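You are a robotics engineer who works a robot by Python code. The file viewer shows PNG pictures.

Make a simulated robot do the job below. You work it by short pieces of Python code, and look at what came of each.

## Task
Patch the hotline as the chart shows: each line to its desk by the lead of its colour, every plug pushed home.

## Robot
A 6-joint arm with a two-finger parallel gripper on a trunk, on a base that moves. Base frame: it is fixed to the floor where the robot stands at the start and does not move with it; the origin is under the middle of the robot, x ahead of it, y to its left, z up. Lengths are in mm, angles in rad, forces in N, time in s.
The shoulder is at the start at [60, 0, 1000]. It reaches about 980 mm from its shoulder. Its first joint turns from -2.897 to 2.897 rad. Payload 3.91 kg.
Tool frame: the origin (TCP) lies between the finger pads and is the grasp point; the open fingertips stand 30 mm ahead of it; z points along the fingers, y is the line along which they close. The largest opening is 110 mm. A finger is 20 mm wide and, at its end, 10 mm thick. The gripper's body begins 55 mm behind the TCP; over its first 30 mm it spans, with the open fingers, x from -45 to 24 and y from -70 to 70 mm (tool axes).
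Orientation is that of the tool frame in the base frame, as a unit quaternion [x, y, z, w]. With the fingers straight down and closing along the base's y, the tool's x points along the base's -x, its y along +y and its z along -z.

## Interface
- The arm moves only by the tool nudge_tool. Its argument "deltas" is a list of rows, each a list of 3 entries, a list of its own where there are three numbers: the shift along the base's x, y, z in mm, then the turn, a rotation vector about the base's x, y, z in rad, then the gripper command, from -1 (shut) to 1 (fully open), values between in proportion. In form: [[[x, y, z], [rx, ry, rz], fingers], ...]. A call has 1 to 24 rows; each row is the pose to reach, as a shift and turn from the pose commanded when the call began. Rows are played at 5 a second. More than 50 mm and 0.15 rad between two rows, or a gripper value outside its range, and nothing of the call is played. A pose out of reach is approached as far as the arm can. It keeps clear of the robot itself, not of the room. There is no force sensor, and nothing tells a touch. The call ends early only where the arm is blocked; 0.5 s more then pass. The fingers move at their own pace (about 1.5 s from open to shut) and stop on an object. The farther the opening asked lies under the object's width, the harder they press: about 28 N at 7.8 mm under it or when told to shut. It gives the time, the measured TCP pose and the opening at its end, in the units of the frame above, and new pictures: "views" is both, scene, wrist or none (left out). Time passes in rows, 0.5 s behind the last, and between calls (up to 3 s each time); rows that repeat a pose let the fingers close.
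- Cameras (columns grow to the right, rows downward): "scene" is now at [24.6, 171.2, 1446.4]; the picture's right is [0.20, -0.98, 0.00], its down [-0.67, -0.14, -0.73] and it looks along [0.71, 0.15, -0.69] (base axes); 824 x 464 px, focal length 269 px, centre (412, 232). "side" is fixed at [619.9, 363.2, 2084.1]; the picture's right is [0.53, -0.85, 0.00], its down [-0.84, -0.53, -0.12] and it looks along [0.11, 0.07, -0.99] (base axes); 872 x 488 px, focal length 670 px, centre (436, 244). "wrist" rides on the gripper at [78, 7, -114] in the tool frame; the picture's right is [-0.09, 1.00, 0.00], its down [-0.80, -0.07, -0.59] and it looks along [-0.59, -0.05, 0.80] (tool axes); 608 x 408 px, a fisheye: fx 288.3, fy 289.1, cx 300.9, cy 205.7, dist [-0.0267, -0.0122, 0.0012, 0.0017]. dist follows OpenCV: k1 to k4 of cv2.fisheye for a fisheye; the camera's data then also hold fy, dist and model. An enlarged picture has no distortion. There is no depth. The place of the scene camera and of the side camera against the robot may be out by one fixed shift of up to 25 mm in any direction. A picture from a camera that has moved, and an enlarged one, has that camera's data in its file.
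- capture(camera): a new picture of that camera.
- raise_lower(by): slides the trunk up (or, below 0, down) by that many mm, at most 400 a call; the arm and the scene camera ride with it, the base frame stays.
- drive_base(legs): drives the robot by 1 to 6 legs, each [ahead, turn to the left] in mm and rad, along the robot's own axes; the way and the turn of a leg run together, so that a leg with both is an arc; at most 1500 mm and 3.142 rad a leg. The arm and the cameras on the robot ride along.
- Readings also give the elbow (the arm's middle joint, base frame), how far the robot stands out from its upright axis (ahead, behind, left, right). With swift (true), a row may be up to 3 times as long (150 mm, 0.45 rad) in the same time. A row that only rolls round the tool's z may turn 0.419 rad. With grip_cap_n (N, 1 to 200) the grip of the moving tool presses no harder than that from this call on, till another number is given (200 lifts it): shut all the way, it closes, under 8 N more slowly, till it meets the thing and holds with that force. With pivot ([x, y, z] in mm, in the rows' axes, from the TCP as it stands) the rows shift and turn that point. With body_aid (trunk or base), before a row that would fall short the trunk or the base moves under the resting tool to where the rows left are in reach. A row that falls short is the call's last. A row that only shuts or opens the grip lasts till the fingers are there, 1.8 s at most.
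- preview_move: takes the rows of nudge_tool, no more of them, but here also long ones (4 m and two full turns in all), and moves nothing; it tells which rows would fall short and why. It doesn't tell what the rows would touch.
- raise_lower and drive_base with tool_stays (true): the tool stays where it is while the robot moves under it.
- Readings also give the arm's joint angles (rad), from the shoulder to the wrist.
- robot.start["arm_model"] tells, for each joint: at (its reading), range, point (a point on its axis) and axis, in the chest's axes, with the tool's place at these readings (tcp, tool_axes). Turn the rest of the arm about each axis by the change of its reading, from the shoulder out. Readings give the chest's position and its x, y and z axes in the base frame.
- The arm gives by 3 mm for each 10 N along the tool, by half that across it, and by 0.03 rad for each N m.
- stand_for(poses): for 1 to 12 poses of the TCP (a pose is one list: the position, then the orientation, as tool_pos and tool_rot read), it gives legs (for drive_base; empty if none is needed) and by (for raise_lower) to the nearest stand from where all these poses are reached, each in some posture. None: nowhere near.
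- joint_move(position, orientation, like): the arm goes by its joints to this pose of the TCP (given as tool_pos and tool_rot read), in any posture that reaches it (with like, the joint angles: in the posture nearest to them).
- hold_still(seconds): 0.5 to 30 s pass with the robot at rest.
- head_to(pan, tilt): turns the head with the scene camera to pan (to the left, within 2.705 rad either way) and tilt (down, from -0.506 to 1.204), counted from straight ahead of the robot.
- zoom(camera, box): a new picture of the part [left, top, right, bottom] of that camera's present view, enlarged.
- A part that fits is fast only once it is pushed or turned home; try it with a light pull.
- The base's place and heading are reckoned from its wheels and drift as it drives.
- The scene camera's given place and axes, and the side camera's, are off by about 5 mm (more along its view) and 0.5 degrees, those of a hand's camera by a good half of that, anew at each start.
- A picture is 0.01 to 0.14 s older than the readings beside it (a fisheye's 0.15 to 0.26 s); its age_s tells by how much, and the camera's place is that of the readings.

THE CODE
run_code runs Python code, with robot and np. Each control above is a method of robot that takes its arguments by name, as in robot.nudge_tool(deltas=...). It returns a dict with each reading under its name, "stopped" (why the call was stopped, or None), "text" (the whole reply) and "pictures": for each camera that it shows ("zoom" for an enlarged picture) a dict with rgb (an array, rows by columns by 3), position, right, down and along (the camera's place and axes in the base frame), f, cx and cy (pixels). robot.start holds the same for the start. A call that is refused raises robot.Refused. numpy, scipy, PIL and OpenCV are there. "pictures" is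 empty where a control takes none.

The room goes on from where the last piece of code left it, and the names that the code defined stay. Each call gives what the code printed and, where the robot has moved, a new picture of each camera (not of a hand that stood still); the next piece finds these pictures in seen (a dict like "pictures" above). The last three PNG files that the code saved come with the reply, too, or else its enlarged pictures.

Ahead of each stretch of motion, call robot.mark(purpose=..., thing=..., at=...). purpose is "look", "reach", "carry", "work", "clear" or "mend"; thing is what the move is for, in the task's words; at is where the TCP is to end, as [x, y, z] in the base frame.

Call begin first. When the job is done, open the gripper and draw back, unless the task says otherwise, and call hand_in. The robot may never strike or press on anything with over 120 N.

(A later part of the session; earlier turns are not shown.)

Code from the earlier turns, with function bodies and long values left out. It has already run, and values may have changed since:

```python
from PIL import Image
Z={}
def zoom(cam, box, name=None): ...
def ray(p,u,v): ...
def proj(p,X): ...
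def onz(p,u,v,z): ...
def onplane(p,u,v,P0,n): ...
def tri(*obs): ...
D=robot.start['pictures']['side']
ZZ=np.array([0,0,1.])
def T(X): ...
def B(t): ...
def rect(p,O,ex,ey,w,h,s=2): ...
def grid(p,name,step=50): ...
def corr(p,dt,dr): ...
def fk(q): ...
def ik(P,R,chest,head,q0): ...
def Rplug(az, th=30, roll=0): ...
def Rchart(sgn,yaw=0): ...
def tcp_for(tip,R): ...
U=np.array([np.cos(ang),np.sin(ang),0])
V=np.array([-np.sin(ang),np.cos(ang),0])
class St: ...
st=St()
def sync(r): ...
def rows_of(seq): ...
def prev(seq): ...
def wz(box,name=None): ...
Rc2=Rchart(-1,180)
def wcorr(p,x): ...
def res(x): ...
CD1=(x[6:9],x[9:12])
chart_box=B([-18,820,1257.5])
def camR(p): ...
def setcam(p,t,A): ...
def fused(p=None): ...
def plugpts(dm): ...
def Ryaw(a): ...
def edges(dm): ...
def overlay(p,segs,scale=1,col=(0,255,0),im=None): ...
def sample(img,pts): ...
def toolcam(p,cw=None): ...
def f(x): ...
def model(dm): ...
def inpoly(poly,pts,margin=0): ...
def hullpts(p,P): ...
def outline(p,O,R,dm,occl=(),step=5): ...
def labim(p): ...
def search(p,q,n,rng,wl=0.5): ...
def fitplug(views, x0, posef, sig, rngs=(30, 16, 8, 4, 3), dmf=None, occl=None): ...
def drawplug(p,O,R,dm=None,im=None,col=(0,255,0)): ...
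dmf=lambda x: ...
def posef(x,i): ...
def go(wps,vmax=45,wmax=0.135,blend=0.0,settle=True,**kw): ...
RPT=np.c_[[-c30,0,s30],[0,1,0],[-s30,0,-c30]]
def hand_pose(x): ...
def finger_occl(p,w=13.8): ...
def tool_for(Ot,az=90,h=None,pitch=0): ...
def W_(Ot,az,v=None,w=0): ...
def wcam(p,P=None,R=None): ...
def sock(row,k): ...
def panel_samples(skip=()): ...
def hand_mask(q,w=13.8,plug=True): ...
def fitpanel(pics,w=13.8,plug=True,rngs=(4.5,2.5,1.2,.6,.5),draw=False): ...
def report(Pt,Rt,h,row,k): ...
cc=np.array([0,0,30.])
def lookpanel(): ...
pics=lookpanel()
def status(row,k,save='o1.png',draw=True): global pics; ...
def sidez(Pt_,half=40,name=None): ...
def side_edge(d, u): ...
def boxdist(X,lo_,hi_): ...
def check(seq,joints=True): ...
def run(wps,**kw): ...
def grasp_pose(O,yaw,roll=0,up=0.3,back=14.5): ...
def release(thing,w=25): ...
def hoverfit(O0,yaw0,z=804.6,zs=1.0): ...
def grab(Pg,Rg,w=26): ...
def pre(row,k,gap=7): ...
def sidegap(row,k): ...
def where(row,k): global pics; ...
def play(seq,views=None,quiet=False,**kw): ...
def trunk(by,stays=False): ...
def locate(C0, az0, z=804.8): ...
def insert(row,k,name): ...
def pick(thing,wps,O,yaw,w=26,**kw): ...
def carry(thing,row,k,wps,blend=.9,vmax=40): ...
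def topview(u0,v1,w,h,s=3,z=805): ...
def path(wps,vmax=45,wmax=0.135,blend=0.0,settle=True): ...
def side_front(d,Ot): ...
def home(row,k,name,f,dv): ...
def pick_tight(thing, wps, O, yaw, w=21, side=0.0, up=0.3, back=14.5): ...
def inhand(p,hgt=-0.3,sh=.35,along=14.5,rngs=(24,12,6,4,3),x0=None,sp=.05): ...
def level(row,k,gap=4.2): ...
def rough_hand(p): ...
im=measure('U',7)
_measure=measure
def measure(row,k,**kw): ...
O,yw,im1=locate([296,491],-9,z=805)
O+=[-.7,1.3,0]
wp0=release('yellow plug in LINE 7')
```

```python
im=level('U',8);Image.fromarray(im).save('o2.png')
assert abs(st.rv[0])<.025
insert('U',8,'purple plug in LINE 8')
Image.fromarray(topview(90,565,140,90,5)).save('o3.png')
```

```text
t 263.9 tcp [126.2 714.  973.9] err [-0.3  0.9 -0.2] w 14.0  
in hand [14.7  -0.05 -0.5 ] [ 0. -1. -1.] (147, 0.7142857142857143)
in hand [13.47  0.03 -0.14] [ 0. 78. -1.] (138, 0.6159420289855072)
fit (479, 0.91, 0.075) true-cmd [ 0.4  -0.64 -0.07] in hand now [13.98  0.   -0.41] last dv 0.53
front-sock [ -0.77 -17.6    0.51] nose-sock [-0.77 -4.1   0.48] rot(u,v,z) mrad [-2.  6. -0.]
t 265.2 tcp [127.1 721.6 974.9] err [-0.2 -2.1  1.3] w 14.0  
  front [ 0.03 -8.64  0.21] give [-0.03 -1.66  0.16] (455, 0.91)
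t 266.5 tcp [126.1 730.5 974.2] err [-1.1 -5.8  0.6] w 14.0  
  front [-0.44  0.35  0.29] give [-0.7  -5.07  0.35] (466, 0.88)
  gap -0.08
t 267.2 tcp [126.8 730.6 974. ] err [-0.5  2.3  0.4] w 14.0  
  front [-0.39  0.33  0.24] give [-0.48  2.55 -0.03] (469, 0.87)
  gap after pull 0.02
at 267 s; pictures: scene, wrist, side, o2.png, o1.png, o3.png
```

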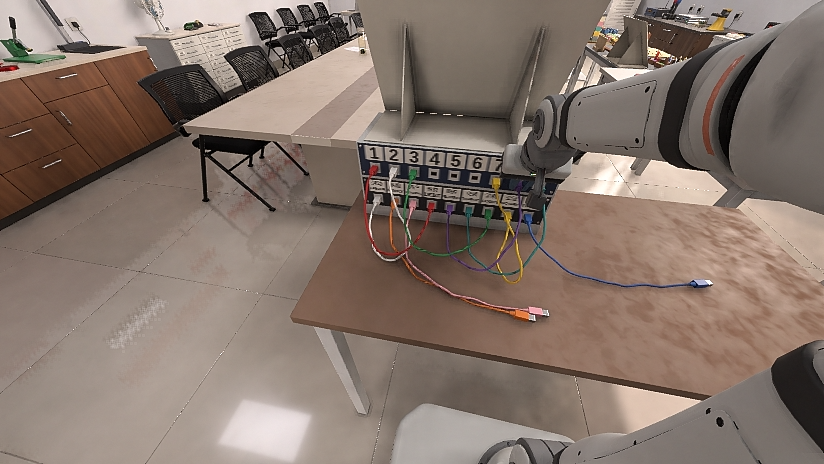

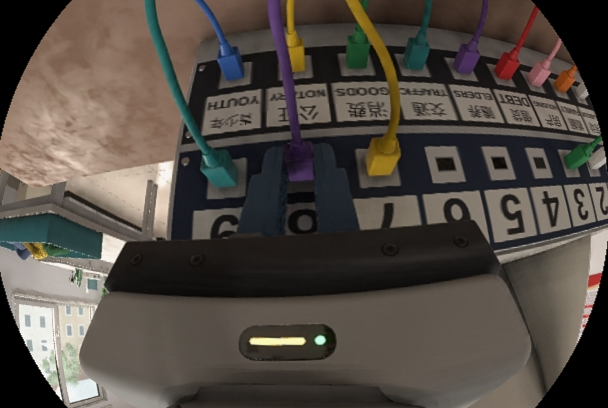

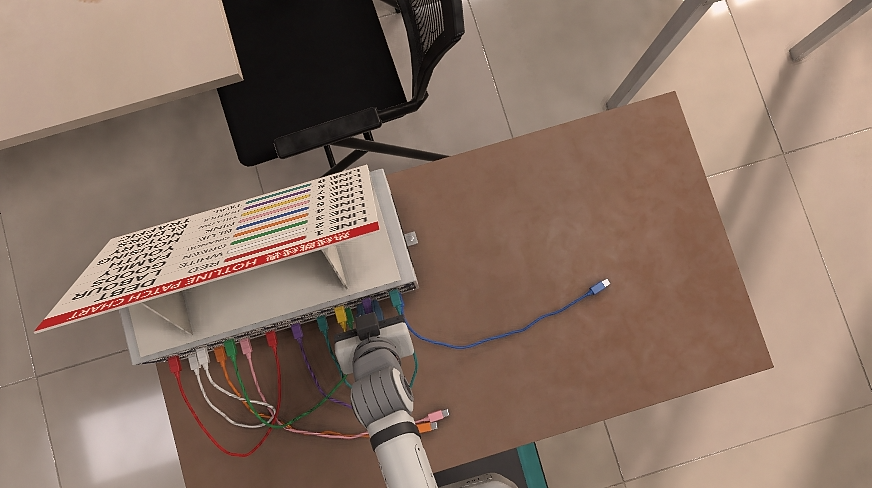

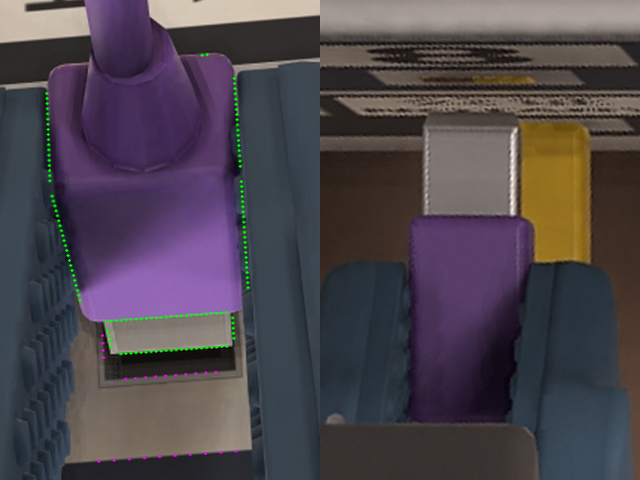

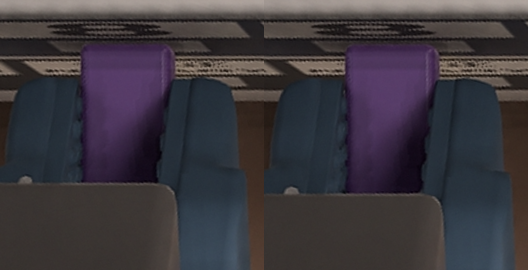

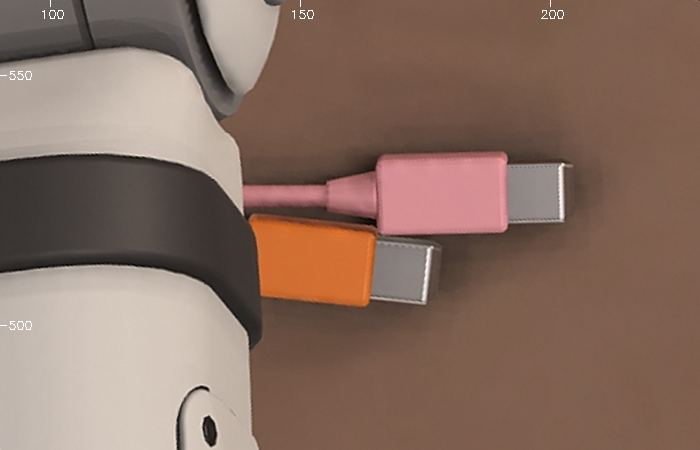

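```python
O=np.array([191.2,527.6,805.]);yw=np.radians(1.)
wp0=release('purple plug in LINE 8')
Pf_,Rg=grasp_pose(O,yw,up=0,back=-2)
robot.mark(purpose='reach',thing='pink lead, second plug',at=(grasp_pose(O,yw)[0]+V*20).round().tolist())
run([wp0,(B([150,600,1020]),Rplug(45),24),(Pf_-Rg[:,2]*95+ZZ*20,Rg,21),(Pf_-Rg[:,2]*32,Rg,21,25)],blend=1.0)
O2,y2,im=hoverfit(O,yw,z=805,zs=.5);Image.fromarray(im).save('o1.png')
```

```text
t 267.9 tcp [127.5 728.7 974.3] err [0.2 0.4 0.7] w 24.7  
rows 20 clear {'box': 18, 'chartfoot': 51, 'chart': 64} table 29.1 ikerr 0.0 J4max 0.55 J5min 0.58 J6 0.18..2.24 elbow 2.07..2.42 step 0.22
t 272.1 tcp [161.6 525.5 858.4] err [-0.6 -1.6 -0.3] w 20.8  
wrist: O [188.6  529.7  803.66] az 1.4 (189, 0.7724867724867724) minus side [-2.6   2.1  -1.34]
at 272 s; pictures: scene, wrist, side, o1.png
```

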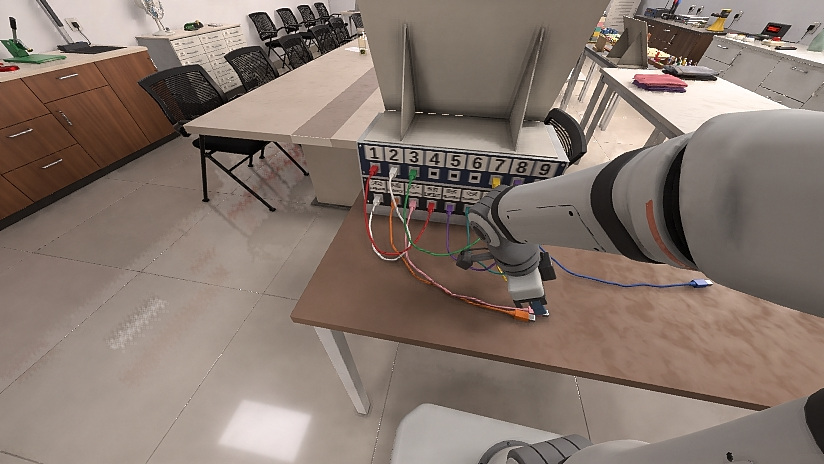

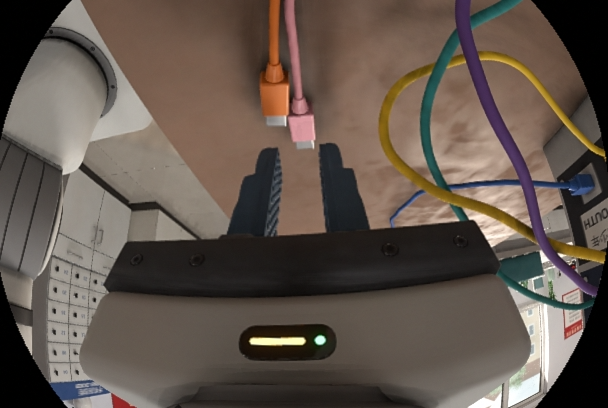

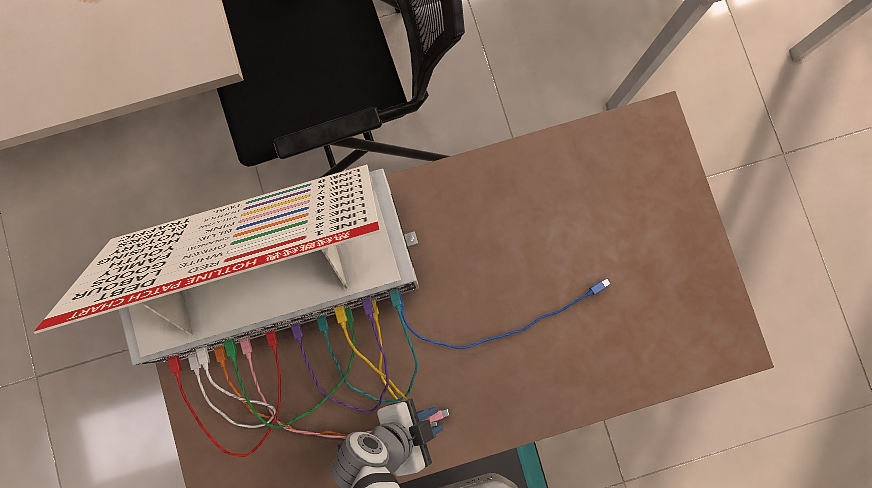

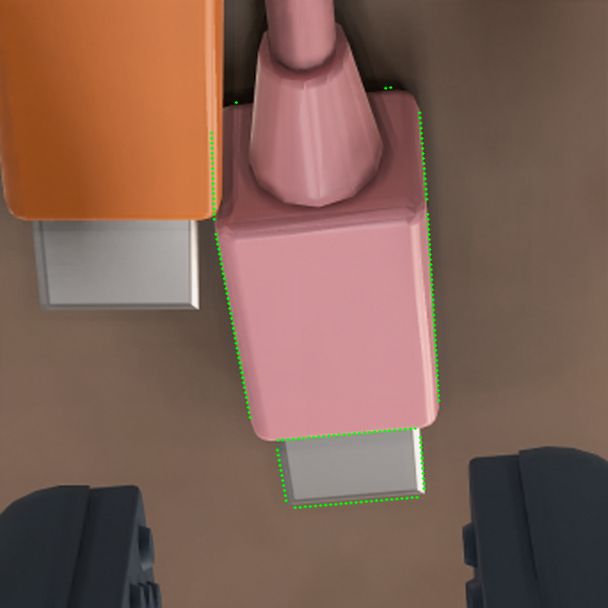

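```python
O=np.array([189.2,529.6,804.4]);yw=np.radians(1.4)
Pf_,Rg=grasp_pose(O,yw,up=0,back=-1.5)
Pg=grasp_pose(O+[0,21,0],yw,up=0,back=14.5)[0]
go([(Pf_-Rg[:,2]*16,Rg,20.8),(Pf_,Rg,20.8,9),(Pf_+V*22,Rg,20.8,8),(Pg,Rg,20.8,8)],vmax=15,blend=.3)
p=wz([255,115,350,210]);Image.fromarray(p['rgb']).save('o1.png')
```

```text
t 274.5 tcp [159.  549.2 830.8] err [-0.7 -0.7  0.4] w 20.9
at 275 s; pictures: scene, wrist, side, o1.png
```

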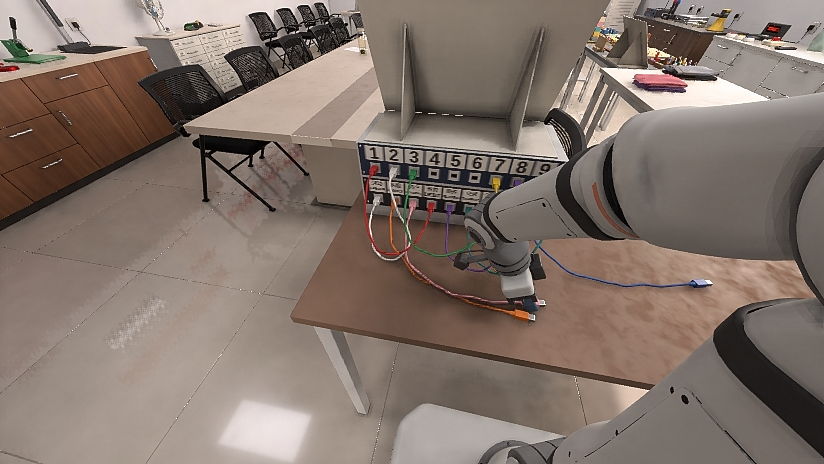

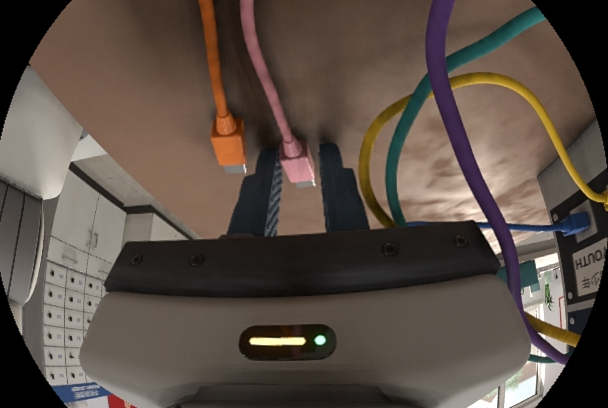

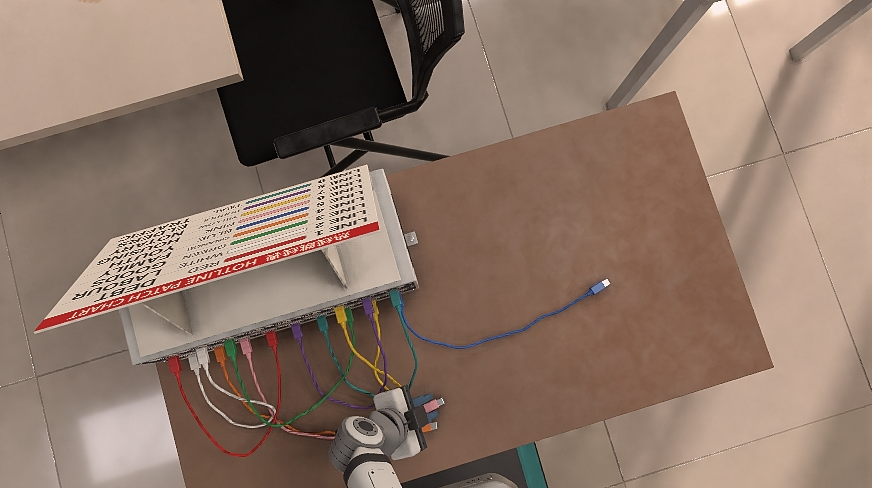

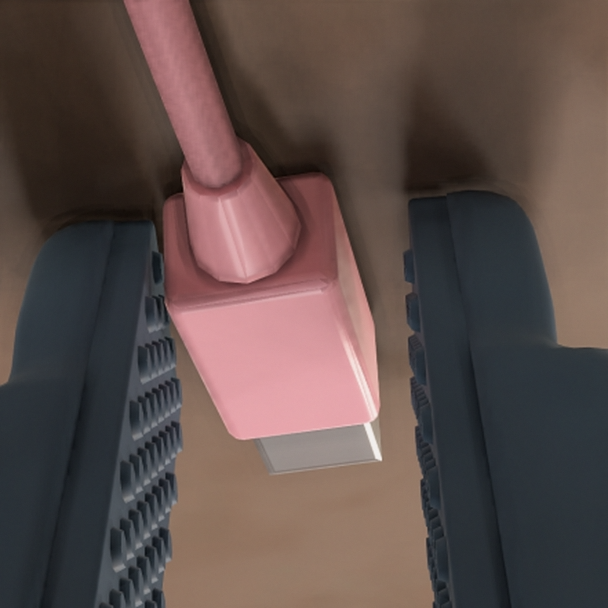

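```python
r=play([(st.P,st.R,0)]);print(r['gripper_width'])
assert 13<r['gripper_width']<14.8
st.h=np.r_[cc+RPT@[14,0,0],0,0,0]
carry('pink lead to LINE 6','U',6,[W_([178,545,850],3,25),W_([135,560,960],35),W_([50,640,1000],75),W_([33,695,970],88)])
```

```text
t 275.1 tcp [159.  549.2 830.8] err [-0.7 -0.7  0.4] w 14.3  
14.3
rows 18 clear {'box': 26, 'chartfoot': 54, 'chart': 68} table 14.9 ikerr 0.0 J4max 0.57 J5min 0.72 J6 0.51..2.25 elbow 1.99..2.39 step 0.19
t 278.9 tcp [ 33.9 710.4 975.2] err [ 0.6 -0.6 -0.2] w 14.3  
in hand [14.28  0.04  0.5 ] [ 0.  2. -1.] (147, 0.564625850340136)
in hand [15.25 -0.16 -0.01] [ 1. 10. -1.] (144, 0.4722222222222222)
fit (783, 0.95, 0.078) true-cmd [ 1.18 -2.58 -0.64] in hand now [15.23 -0.16  0.01] last dv -0.02
front-sock [  1.36 -22.49  -0.79] nose-sock [ 1.38 -8.99 -1.  ] rot(u,v,z) mrad [-16.  -1.  -1.]
at 279 s; pictures: scene, wrist, side, o2.png
```

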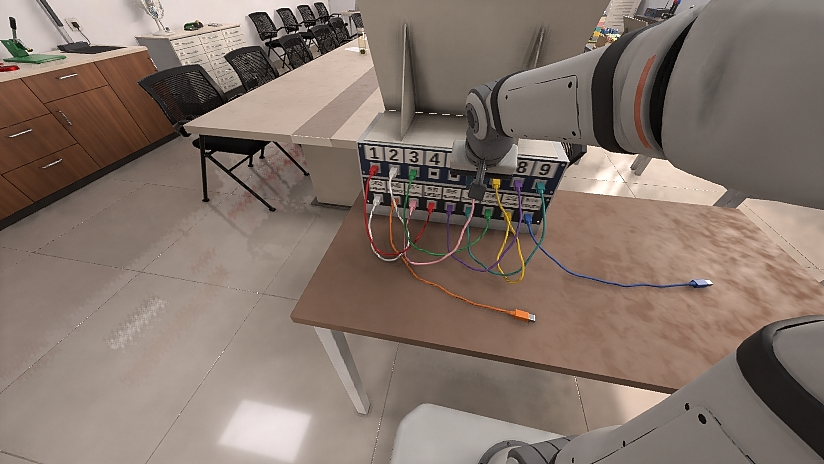

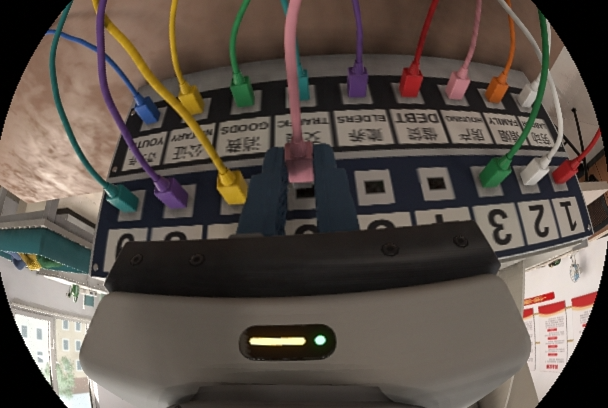

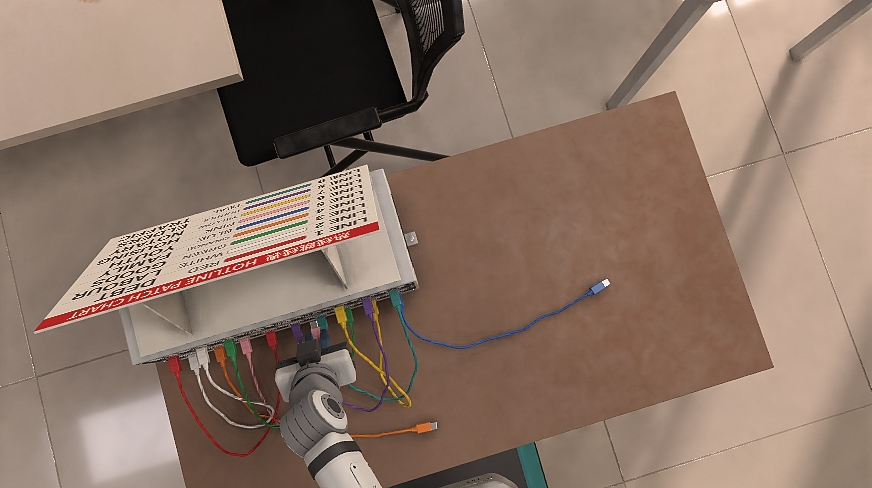

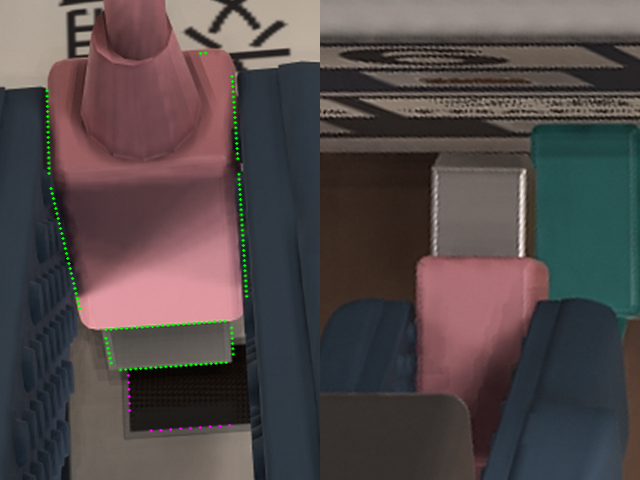

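```python
insert('U',6,'pink plug in LINE 6')
c=T(onz(corr(D,*CD1),423,428,808));O,yw,im1=locate(c[:2],-5,z=805)
Image.fromarray(im1).save('o2.png')
```

```text
t 280.3 tcp [ 31.7 724.1 974.9] err [-0.2 -2.4 -1.5] w 14.2  
  front [-0.34 -7.72  0.19] give [-0.48 -0.56  0.16] (747, 0.94)
t 281.7 tcp [ 32.1 732.9 976.2] err [ 0.2 -6.2 -0.2] w 14.2  
  front [-0.16  1.53  0.07] give [-0.28 -3.73  0.31] (723, 0.94)
  gap -0.13
t 282.4 tcp [ 32.3 733.3 976.5] err [0.4 2.  0.1] w 14.2  
  front [-0.16  1.55 -0.01] give [-0.29  3.83 -0.18] (720, 0.94)
  gap after pull -0.08
side: O [164.49 511.61] az -6.8 (45, 0.8888888888888888) blob [164.02 512.11] 407
at 282 s; pictures: scene, wrist, side, o1.png, o2.png
```

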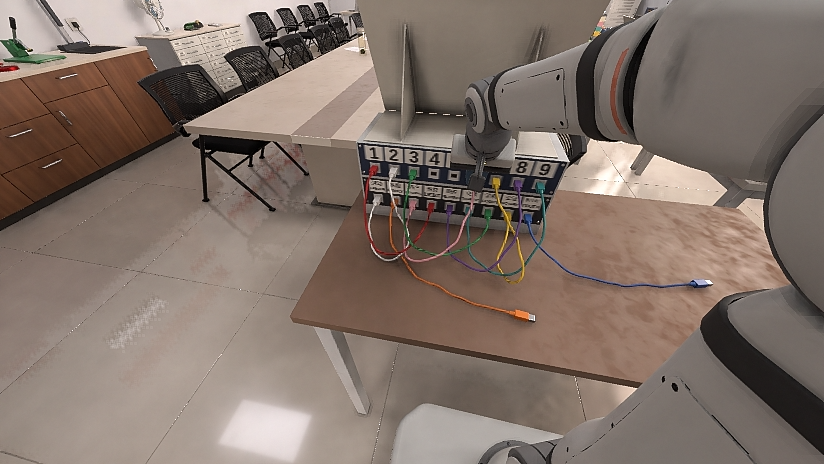

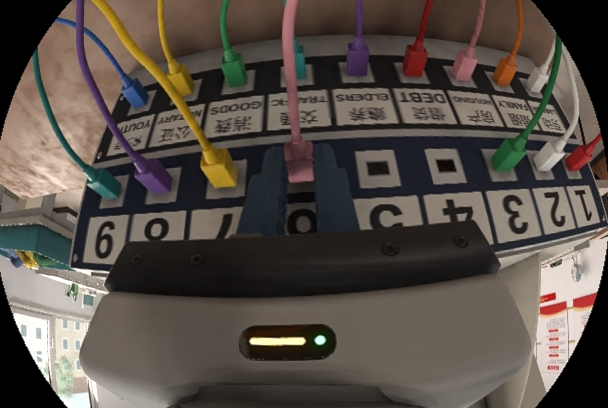

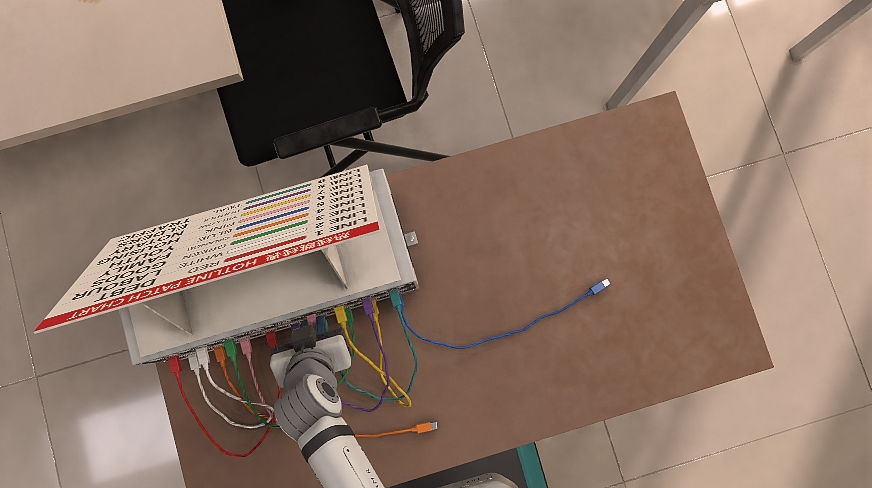

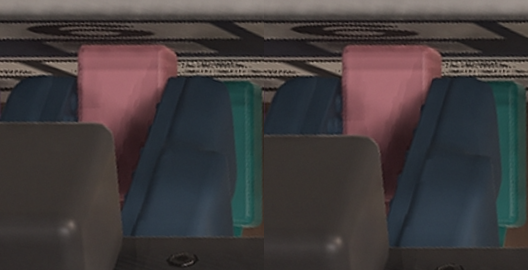

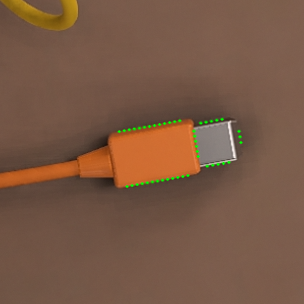

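```python
O+=[-2,2.3,-.6]
wp0=release('pink plug in LINE 6')
pick('orange lead, second plug',[wp0,(B([80,590,1030]),Rplug(45),26),(B([100,520,950]),Rplug(0),26)],O,yw,up=0)
carry('orange lead to LINE 4','U',4,[W_([145,514,850],-4,25),W_([55,550,945],30),W_([-45,635,990],75),W_([-61,695,968],88)])
```

```text
t 283.2 tcp [ 31.8 730.6 976. ] err [-0.2 -0.6 -0.4] w 25.1  
rows 19 clear {'box': 16, 'chartfoot': 49, 'chart': 58} table 0.8 ikerr 0.0 J4max 0.54 J5min 0.75 J6 0.49..2.44 elbow 1.94..2.42 step 0.19
t 287.3 tcp [133.3 515.8 831.7] err [ 0.1 -2.1  1.3] w 25.1  
t 288.1 tcp [133.3 516.  831.8] err [ 0.1 -1.9  1.4] w 14.0  
rows 19 clear {'box': 27, 'chartfoot': 54, 'chart': 68} table 14.4 ikerr 0.0 J4max 0.56 J5min 0.79 J6 0.78..2.42 elbow 1.88..2.40 step 0.18
t 292.2 tcp [-62.6 710.9 976.3] err [-1.7  0.2  1.2] w 14.1  
in hand [14.39 -0.51  1.62] [0. 2. 0.] (146, 0.7054794520547946)
in hand [15.89 -0.4   0.86] [-0.  6.  0.] (144, 0.6944444444444444)
fit (647, 0.98, 0.075) true-cmd [-0.37 -1.22  1.22] in hand now [15.87 -0.4   0.87] last dv -0.02
front-sock [  0.12 -20.78   1.64] nose-sock [ 0.13 -7.28  1.48] rot(u,v,z) mrad [-12.  -2.  -1.]
at 292 s; pictures: scene, wrist, side, o2.png
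```

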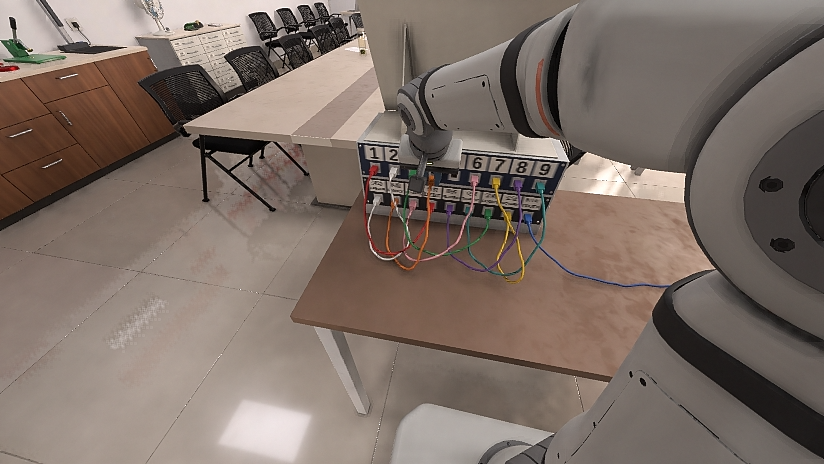

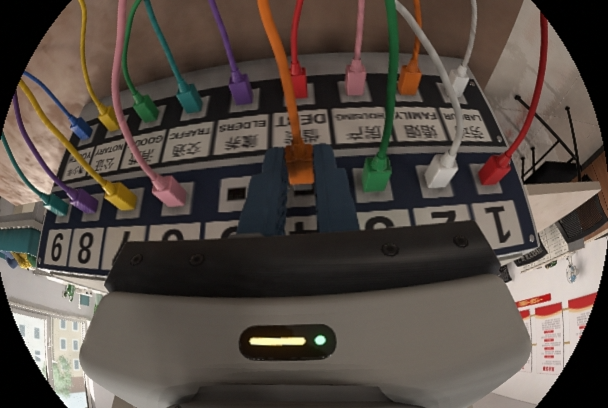

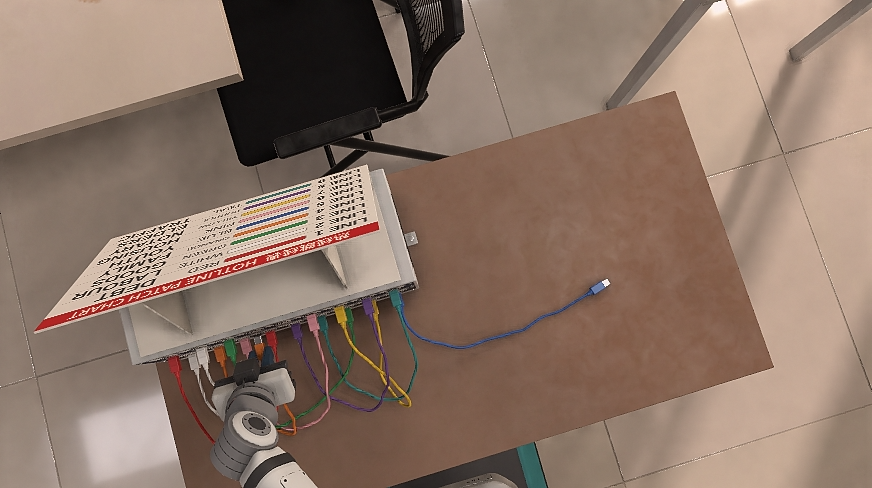

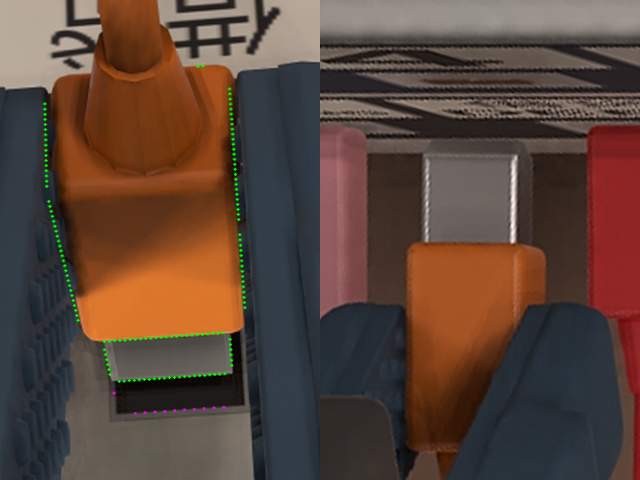

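```python
st.h[1]+=.3;st.nose[0]-=.3
insert('U',4,'orange plug in LINE 4')
c=T(onz(corr(D,*CD1),596,289,808));O,yw,im1=locate(c[:2],15,z=805)
Image.fromarray(im1).save('o2.png')
```

```text
t 293.9 tcp [-59.9 722.9 974.9] err [ 0.8 -1.6  1.3] w 14.0  
  front [-0.1  -8.26 -0.49] give [-0.03 -1.21 -0.59] (637, 0.98)
t 295.1 tcp [-60.8 731.3 974. ] err [-0.1 -5.7  0.4] w 14.0  
  front [-0.34 -0.19 -0.29] give [-0.33 -5.5  -0.15] (641, 0.98)
  gap -0.03
t 295.8 tcp [-60.4 730.4 973.6] err [0.3 1.3 0. ] w 14.0  
  front [-0.3  -0.24 -0.39] give [-0.19  1.99 -0.69] (639, 0.98)
  gap after pull 0.17
side: O [551.3  668.74] az 15.6 (42, 0.8333333333333334) blob [550.9  668.58] 507
at 296 s; pictures: scene, wrist, side, o1.png, o2.png
```

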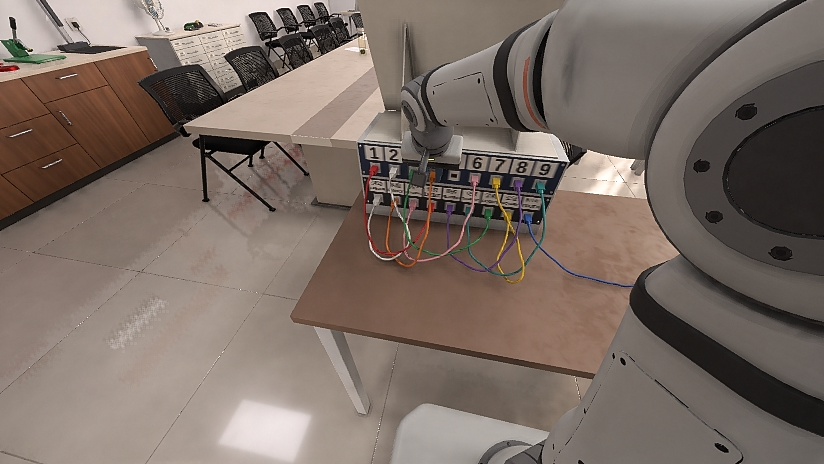

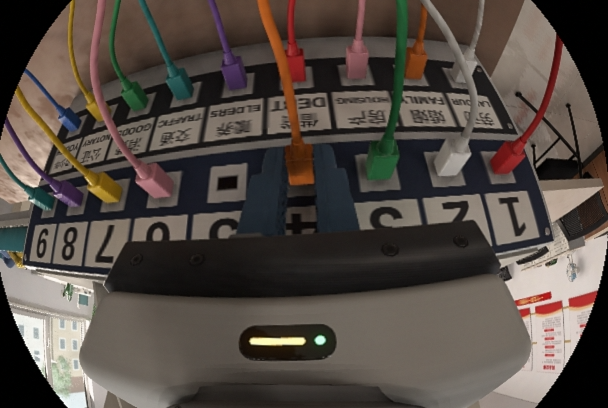

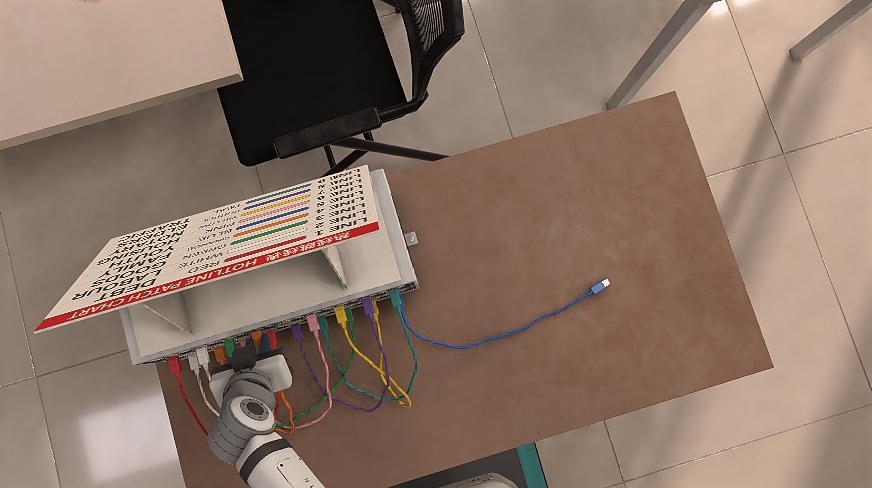

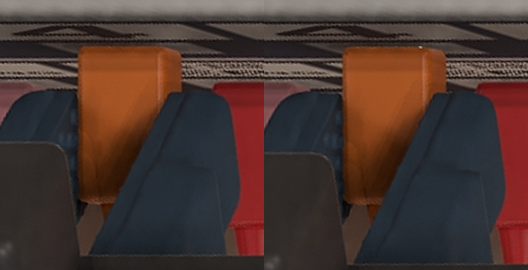

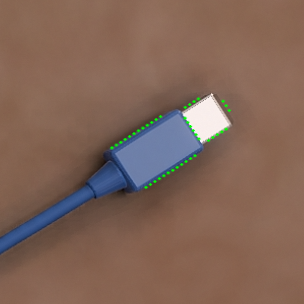

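```python
O+=[-2,1,0]
wp0=release('orange plug in LINE 4')
pick('blue lead, second plug',[wp0,(B([60,655,1040]),Rplug(70),26),(B([380,640,980]),Rplug(28),26)],O,yw,up=0)
carry('blue lead to LINE 5','U',5,[W_([530,664,850],16,25),W_([320,650,985],45),W_([120,645,1020],75),W_([-5,665,995],88),W_([-14,698,966],90)])
```

```text
t 296.7 tcp [-61.6 728.4 974.8] err [-0.9 -0.7  1.2] w 24.9  
rows 20 clear {'box': 18, 'chartfoot': 52, 'chart': 59} table 1.4 ikerr 0.0 J4max 0.68 J5min 0.54 J6 0.75..1.24 elbow 1.84..2.07 step 0.11
t 301.1 tcp [521.4 662.3 833. ] err [ 0.5 -0.   2. ] w 24.9  
t 301.6 tcp [521.4 662.3 832.9] err [ 0.5 -0.   1.9] w 14.1  
rows 22 clear {'box': 27, 'chartfoot': 54, 'chart': 68} table 14.8 ikerr 0.0 J4max 0.65 J5min 0.57 J6 0.66..1.21 elbow 1.94..2.10 step 0.10
t 306.2 tcp [-15.6 711.3 976.4] err [-1.8  0.6  1.3] w 14.0  
in hand [14.68  0.03 -1.26] [ 0.  2. -0.] (147, 0.6666666666666666)
in hand [14.36  0.05 -1.07] [ 0.  9. -0.] (147, 0.6530612244897959)
fit (605, 0.95, 0.075) true-cmd [-0.31 -1.42  0.19] in hand now [14.36  0.05 -1.08] last dv 0.0
front-sock [ -0.12 -22.32  -1.16] nose-sock [-0.05 -8.82 -1.26] rot(u,v,z) mrad [-8. -3. -5.]
at 307 s; pictures: scene, wrist, side, o2.png
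```

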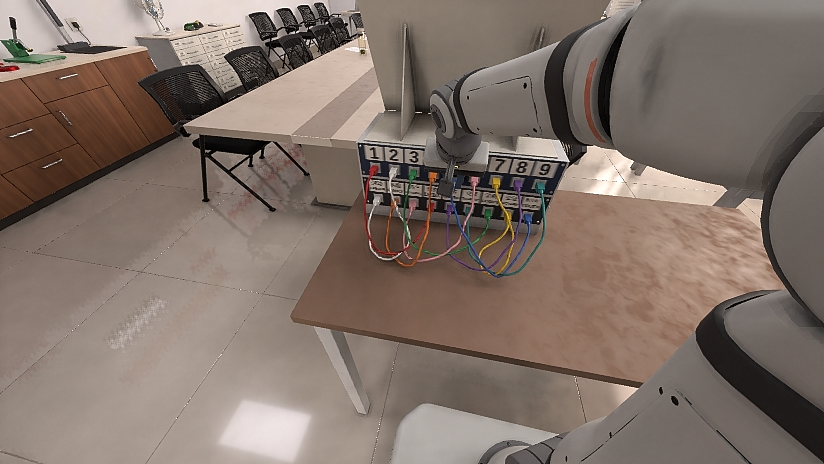

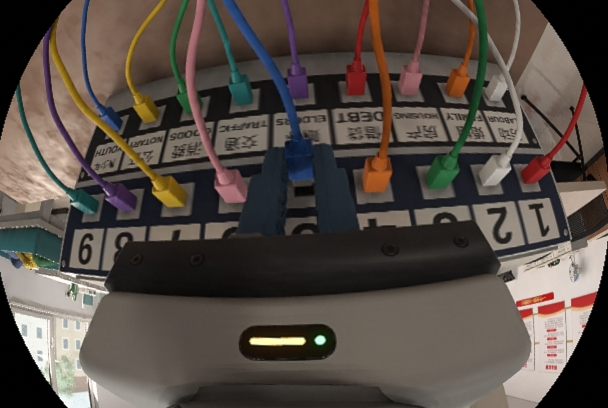

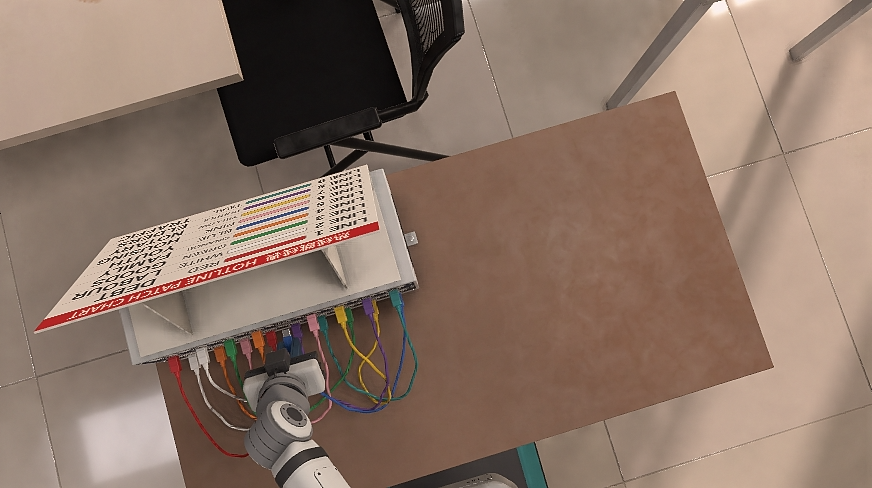

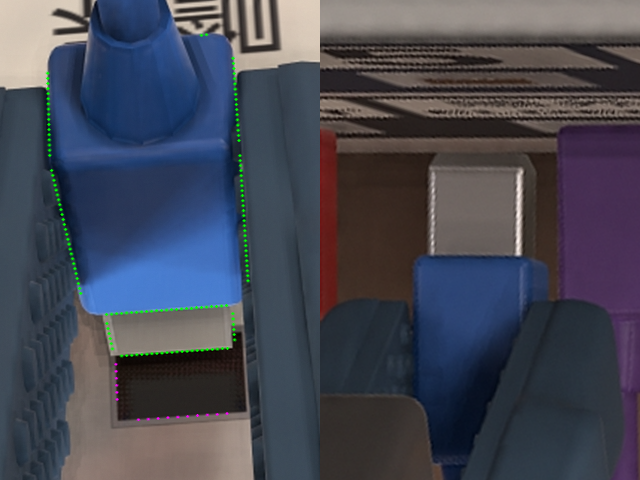

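```python
insert('U',5,'blue plug in LINE 5')
def allgaps():
    out={}
    for row in 'UL':
        print(row,[round(float(sidegap(row,k)[0]),2) for k in range(1,10)])
    ims=[]
    for u0 in(-275,-30):
        d=sidez([u0+122,750,905],45);ims.append(rect(d,B([u0,775,905]),U,-V,245,55,4.4))
    return np.vstack(ims)
Image.fromarray(allgaps()).save('o2.png')
```

```text
t 308.0 tcp [-14.1 726.  977.3] err [-0.4 -0.   1. ] w 14.0  
  front [-0.03 -8.79  0.11] give [ 0.13 -1.71  0.1 ] (563, 0.94)
t 309.3 tcp [-13.8 731.6 977.2] err [-0.1 -7.   0.9] w 14.0  
  front [-0.18 -0.09  0.21] give [-0.23 -5.37  0.44] (569, 0.94)
  gap -0.05
t 310.0 tcp [-13.  730.7 977.7] err [0.7 0.  1.4] w 14.0  
  front [-0.12 -0.09  0.17] give [-0.02  2.24  0.08] (562, 0.95)
  gap after pull 0.05
U [-0.01, -3.68, 0.05, 0.22, 0.05, -0.03, -0.0, 0.07, -0.0]
L [-4.38, 0.1, 0.03, 0.05, 0.08, -4.35, -0.02, nan, -4.17]
at 310 s; pictures: scene, wrist, side, o1.png, o2.png
```

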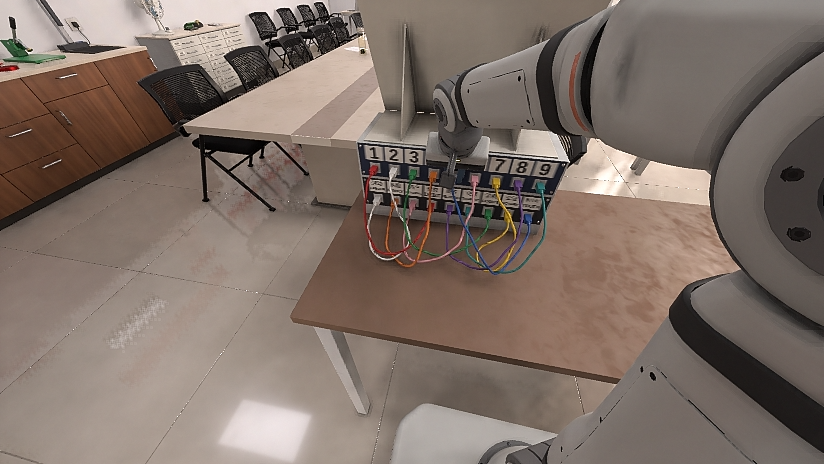

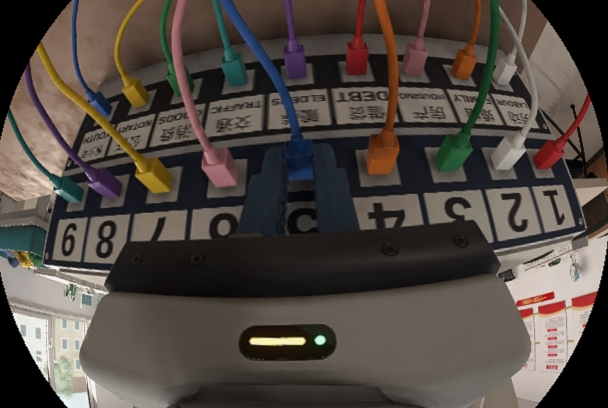

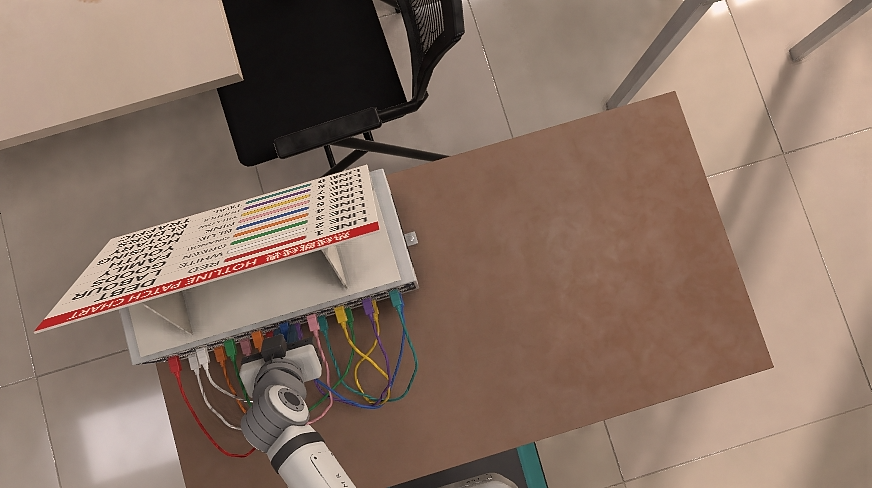

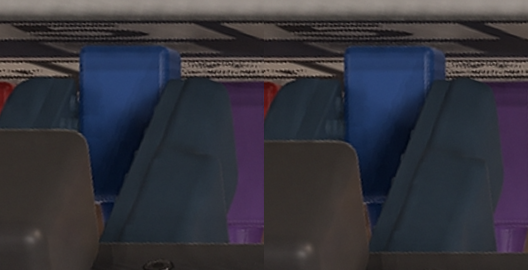

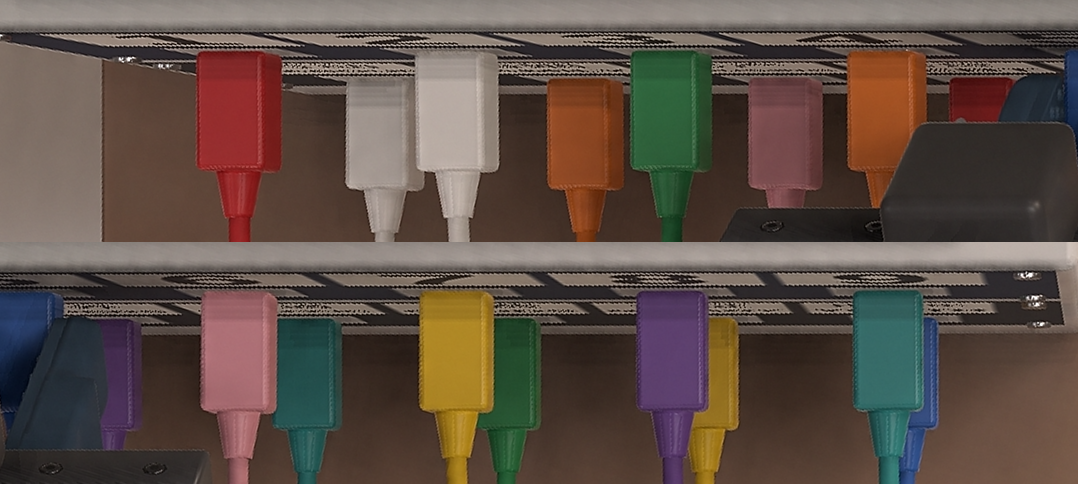

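```python
wp0=release('blue plug in LINE 5')
robot.mark(purpose='reach',thing='the chart, to put it back',at=chart_box.round().tolist())
run([wp0,(B([-17,672,1035]),Rplug(125),30),(B([-17,680,1030]),Rc2,32)],blend=1.0,settle=False)
trunk(320)
run([(B([-17,770,1335]),Rc2,32),(chart_box+B([2,0,2])-Rc2[:,2]*68,Rc2,32,25)],blend=1) if False else None
seq=path([(B([-16,770,1338]),Rc2,32),(chart_box+B([2,0,2])-Rc2[:,2]*68,Rc2,32,25)],blend=1)
check(seq);play(seq)
p=wz([220,60,400,240],'w9edge')
Image.fromarray(np.vstack([topview(-260,740,520,220,2,z=825)])).save('o2.png')
Image.fromarray(p['rgb']).save('o1.png')
```

```text
t 311.1 tcp [-13.  729.3 977.1] err [ 0.7 -1.4  0.8] w 24.9  
rows 16 clear {'box': 16, 'chartfoot': 49, 'chart': 58} table 156.9 ikerr 0.0 J4max 0.32 J5min 0.78 J6 -0.92..0.64 elbow 1.87..1.92 step 0.21
t 314.7 tcp [ -16.9  680.  1031.5] err [0.1 0.  1.5] w 31.9  
t 319.0 trunk 1169.9 tcp [ -16.88  679.75 1349.5 ] err [ 0.12 -0.25  2.7 ] None
rows 6 clear {'box': 274, 'chartfoot': 264, 'chart': 5} table 485.3 ikerr 0.0 J4max 0.30 J5min 0.83 J6 -1.04..-0.96 elbow 1.68..1.84 step 0.09
t 320.6 tcp [ -16.4  784.8 1321.4] err [-0.4 -1.2  3. ] w 31.9
at 321 s; pictures: scene, wrist, side, o2.png, o1.png
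```

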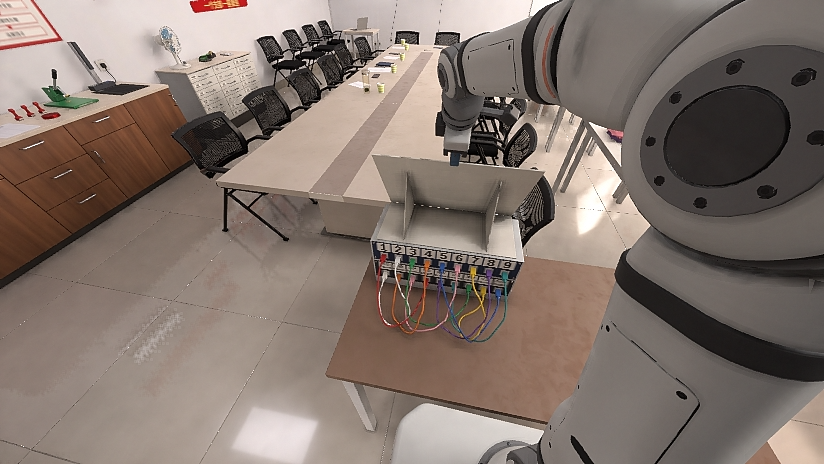

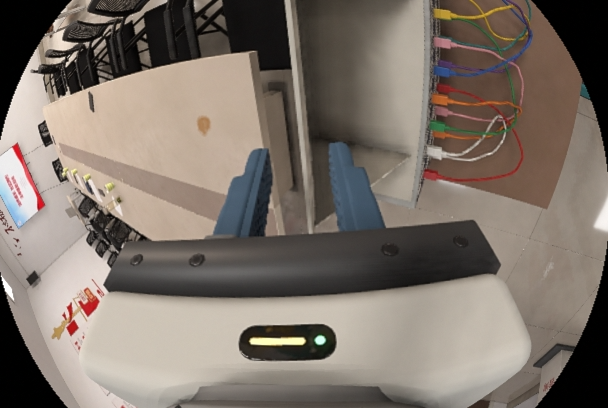

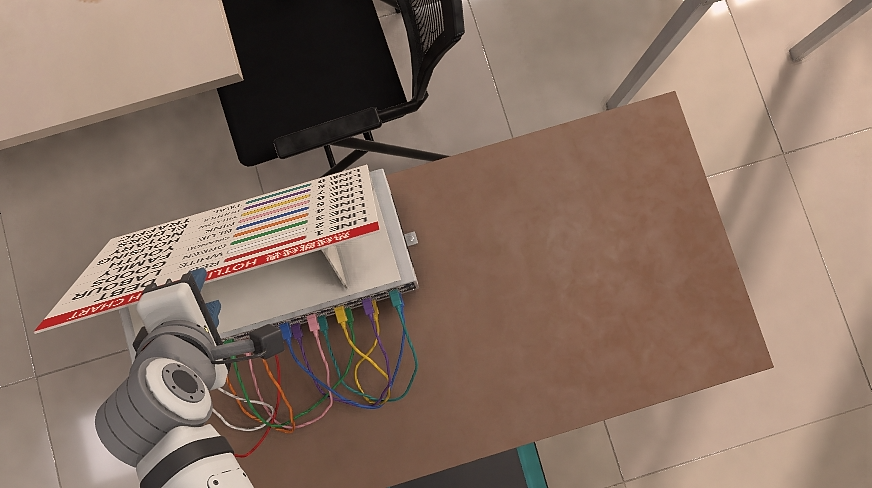

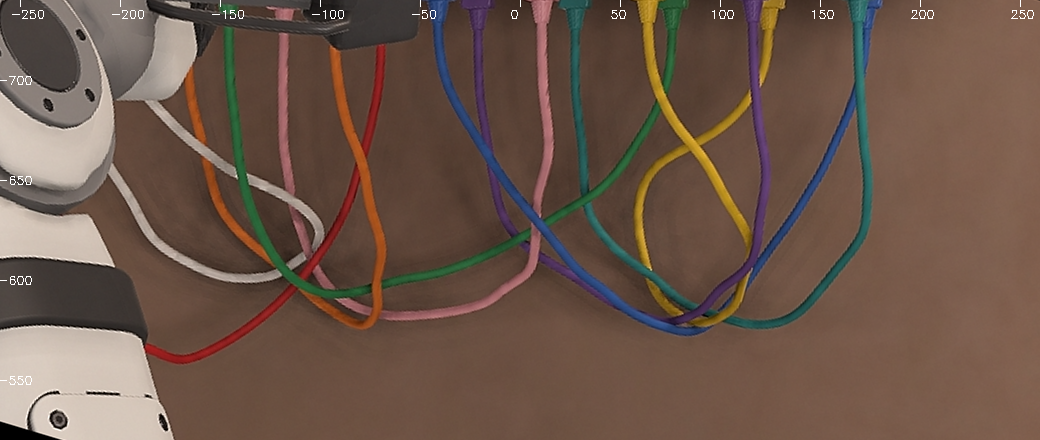

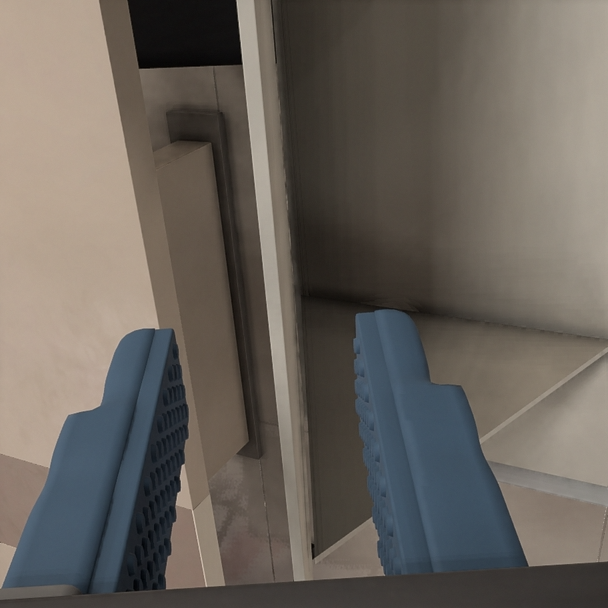

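```python
p=wcam(Z['w9edge']);top0=chart_box+B([2,0,2])-Rc2[:,2]*18
offs=np.array([Rc2.T@(onplane(p,u,v,top0,Rc2[:,2])-top0) for u,v in [(246,5),(273,300),(299,570)]]);print(offs)
Pc=chart_box+B([2,0,1.])+Rc2[:,1]*offs[:,1].mean();print(T(Pc))
go([(Pc-Rc2[:,2]*50,Rc2,30),(Pc,Rc2,22,25)],vmax=25,settle=False)
r=play([(Pc,Rc2,0)]);assert r['gripper_width']<4
robot.mark(purpose='carry',thing='the chart, back to its place',at=B([12.5,581,1050]).round().tolist())
seq=path([(Pc+ZZ*30,Rc2,0,12),(B([-12,790,1296]),Rchart(-1,105),0),(B([0,730,1296]),Rchart(-1,30),0),(B([10,660,1296]),Rchart(-1,0),0),(B([12.5,505,1296]),Rchart(-1,0),0,30)],vmax=35,wmax=0.12,blend=0.8)
q=np.array(st.r['joint angles']);Q=[]
for P,R,w in seq:
    q,e=ik(P,R,np.array(st.r['chest position']),.816,q);Q.append(np.r_[q,e])
Q=np.array(Q);print(len(seq),Q.min(0),Q.max(0))
assert Q[:,7].max()<1 and Q[:,5].max()<1.95
r=play(seq)
```

```text
[[ 57.48   1.07   0.  ]
 [  3.74   0.98  -0.  ]
 [-71.71   1.19  -0.  ]]
[ -16.    819.06 1257.96]
t 322.3 tcp [ -17.1  818.9 1262.1] err [-1.1 -0.2  4.1] w 22.0  
t 323.1 tcp [ -17.2  818.9 1262. ] err [-1.2 -0.2  4. ] w 3.0  
37 [-0.51 -0.03  0.    1.18 -0.54  0.71 -1.05  0.  ] [-0.32  0.54  0.    1.96  0.2   1.92  1.95  0.  ]
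t 329.0 tcp [  -2.3  734.7 1299.7] err [-1.1 -1.1  3.7] w 3.0  
t 331.9 tcp [  12.8  505.1 1299.7] err [0.3 0.1 3.7] w 3.0
at 332 s; pictures: scene, wrist, side
```

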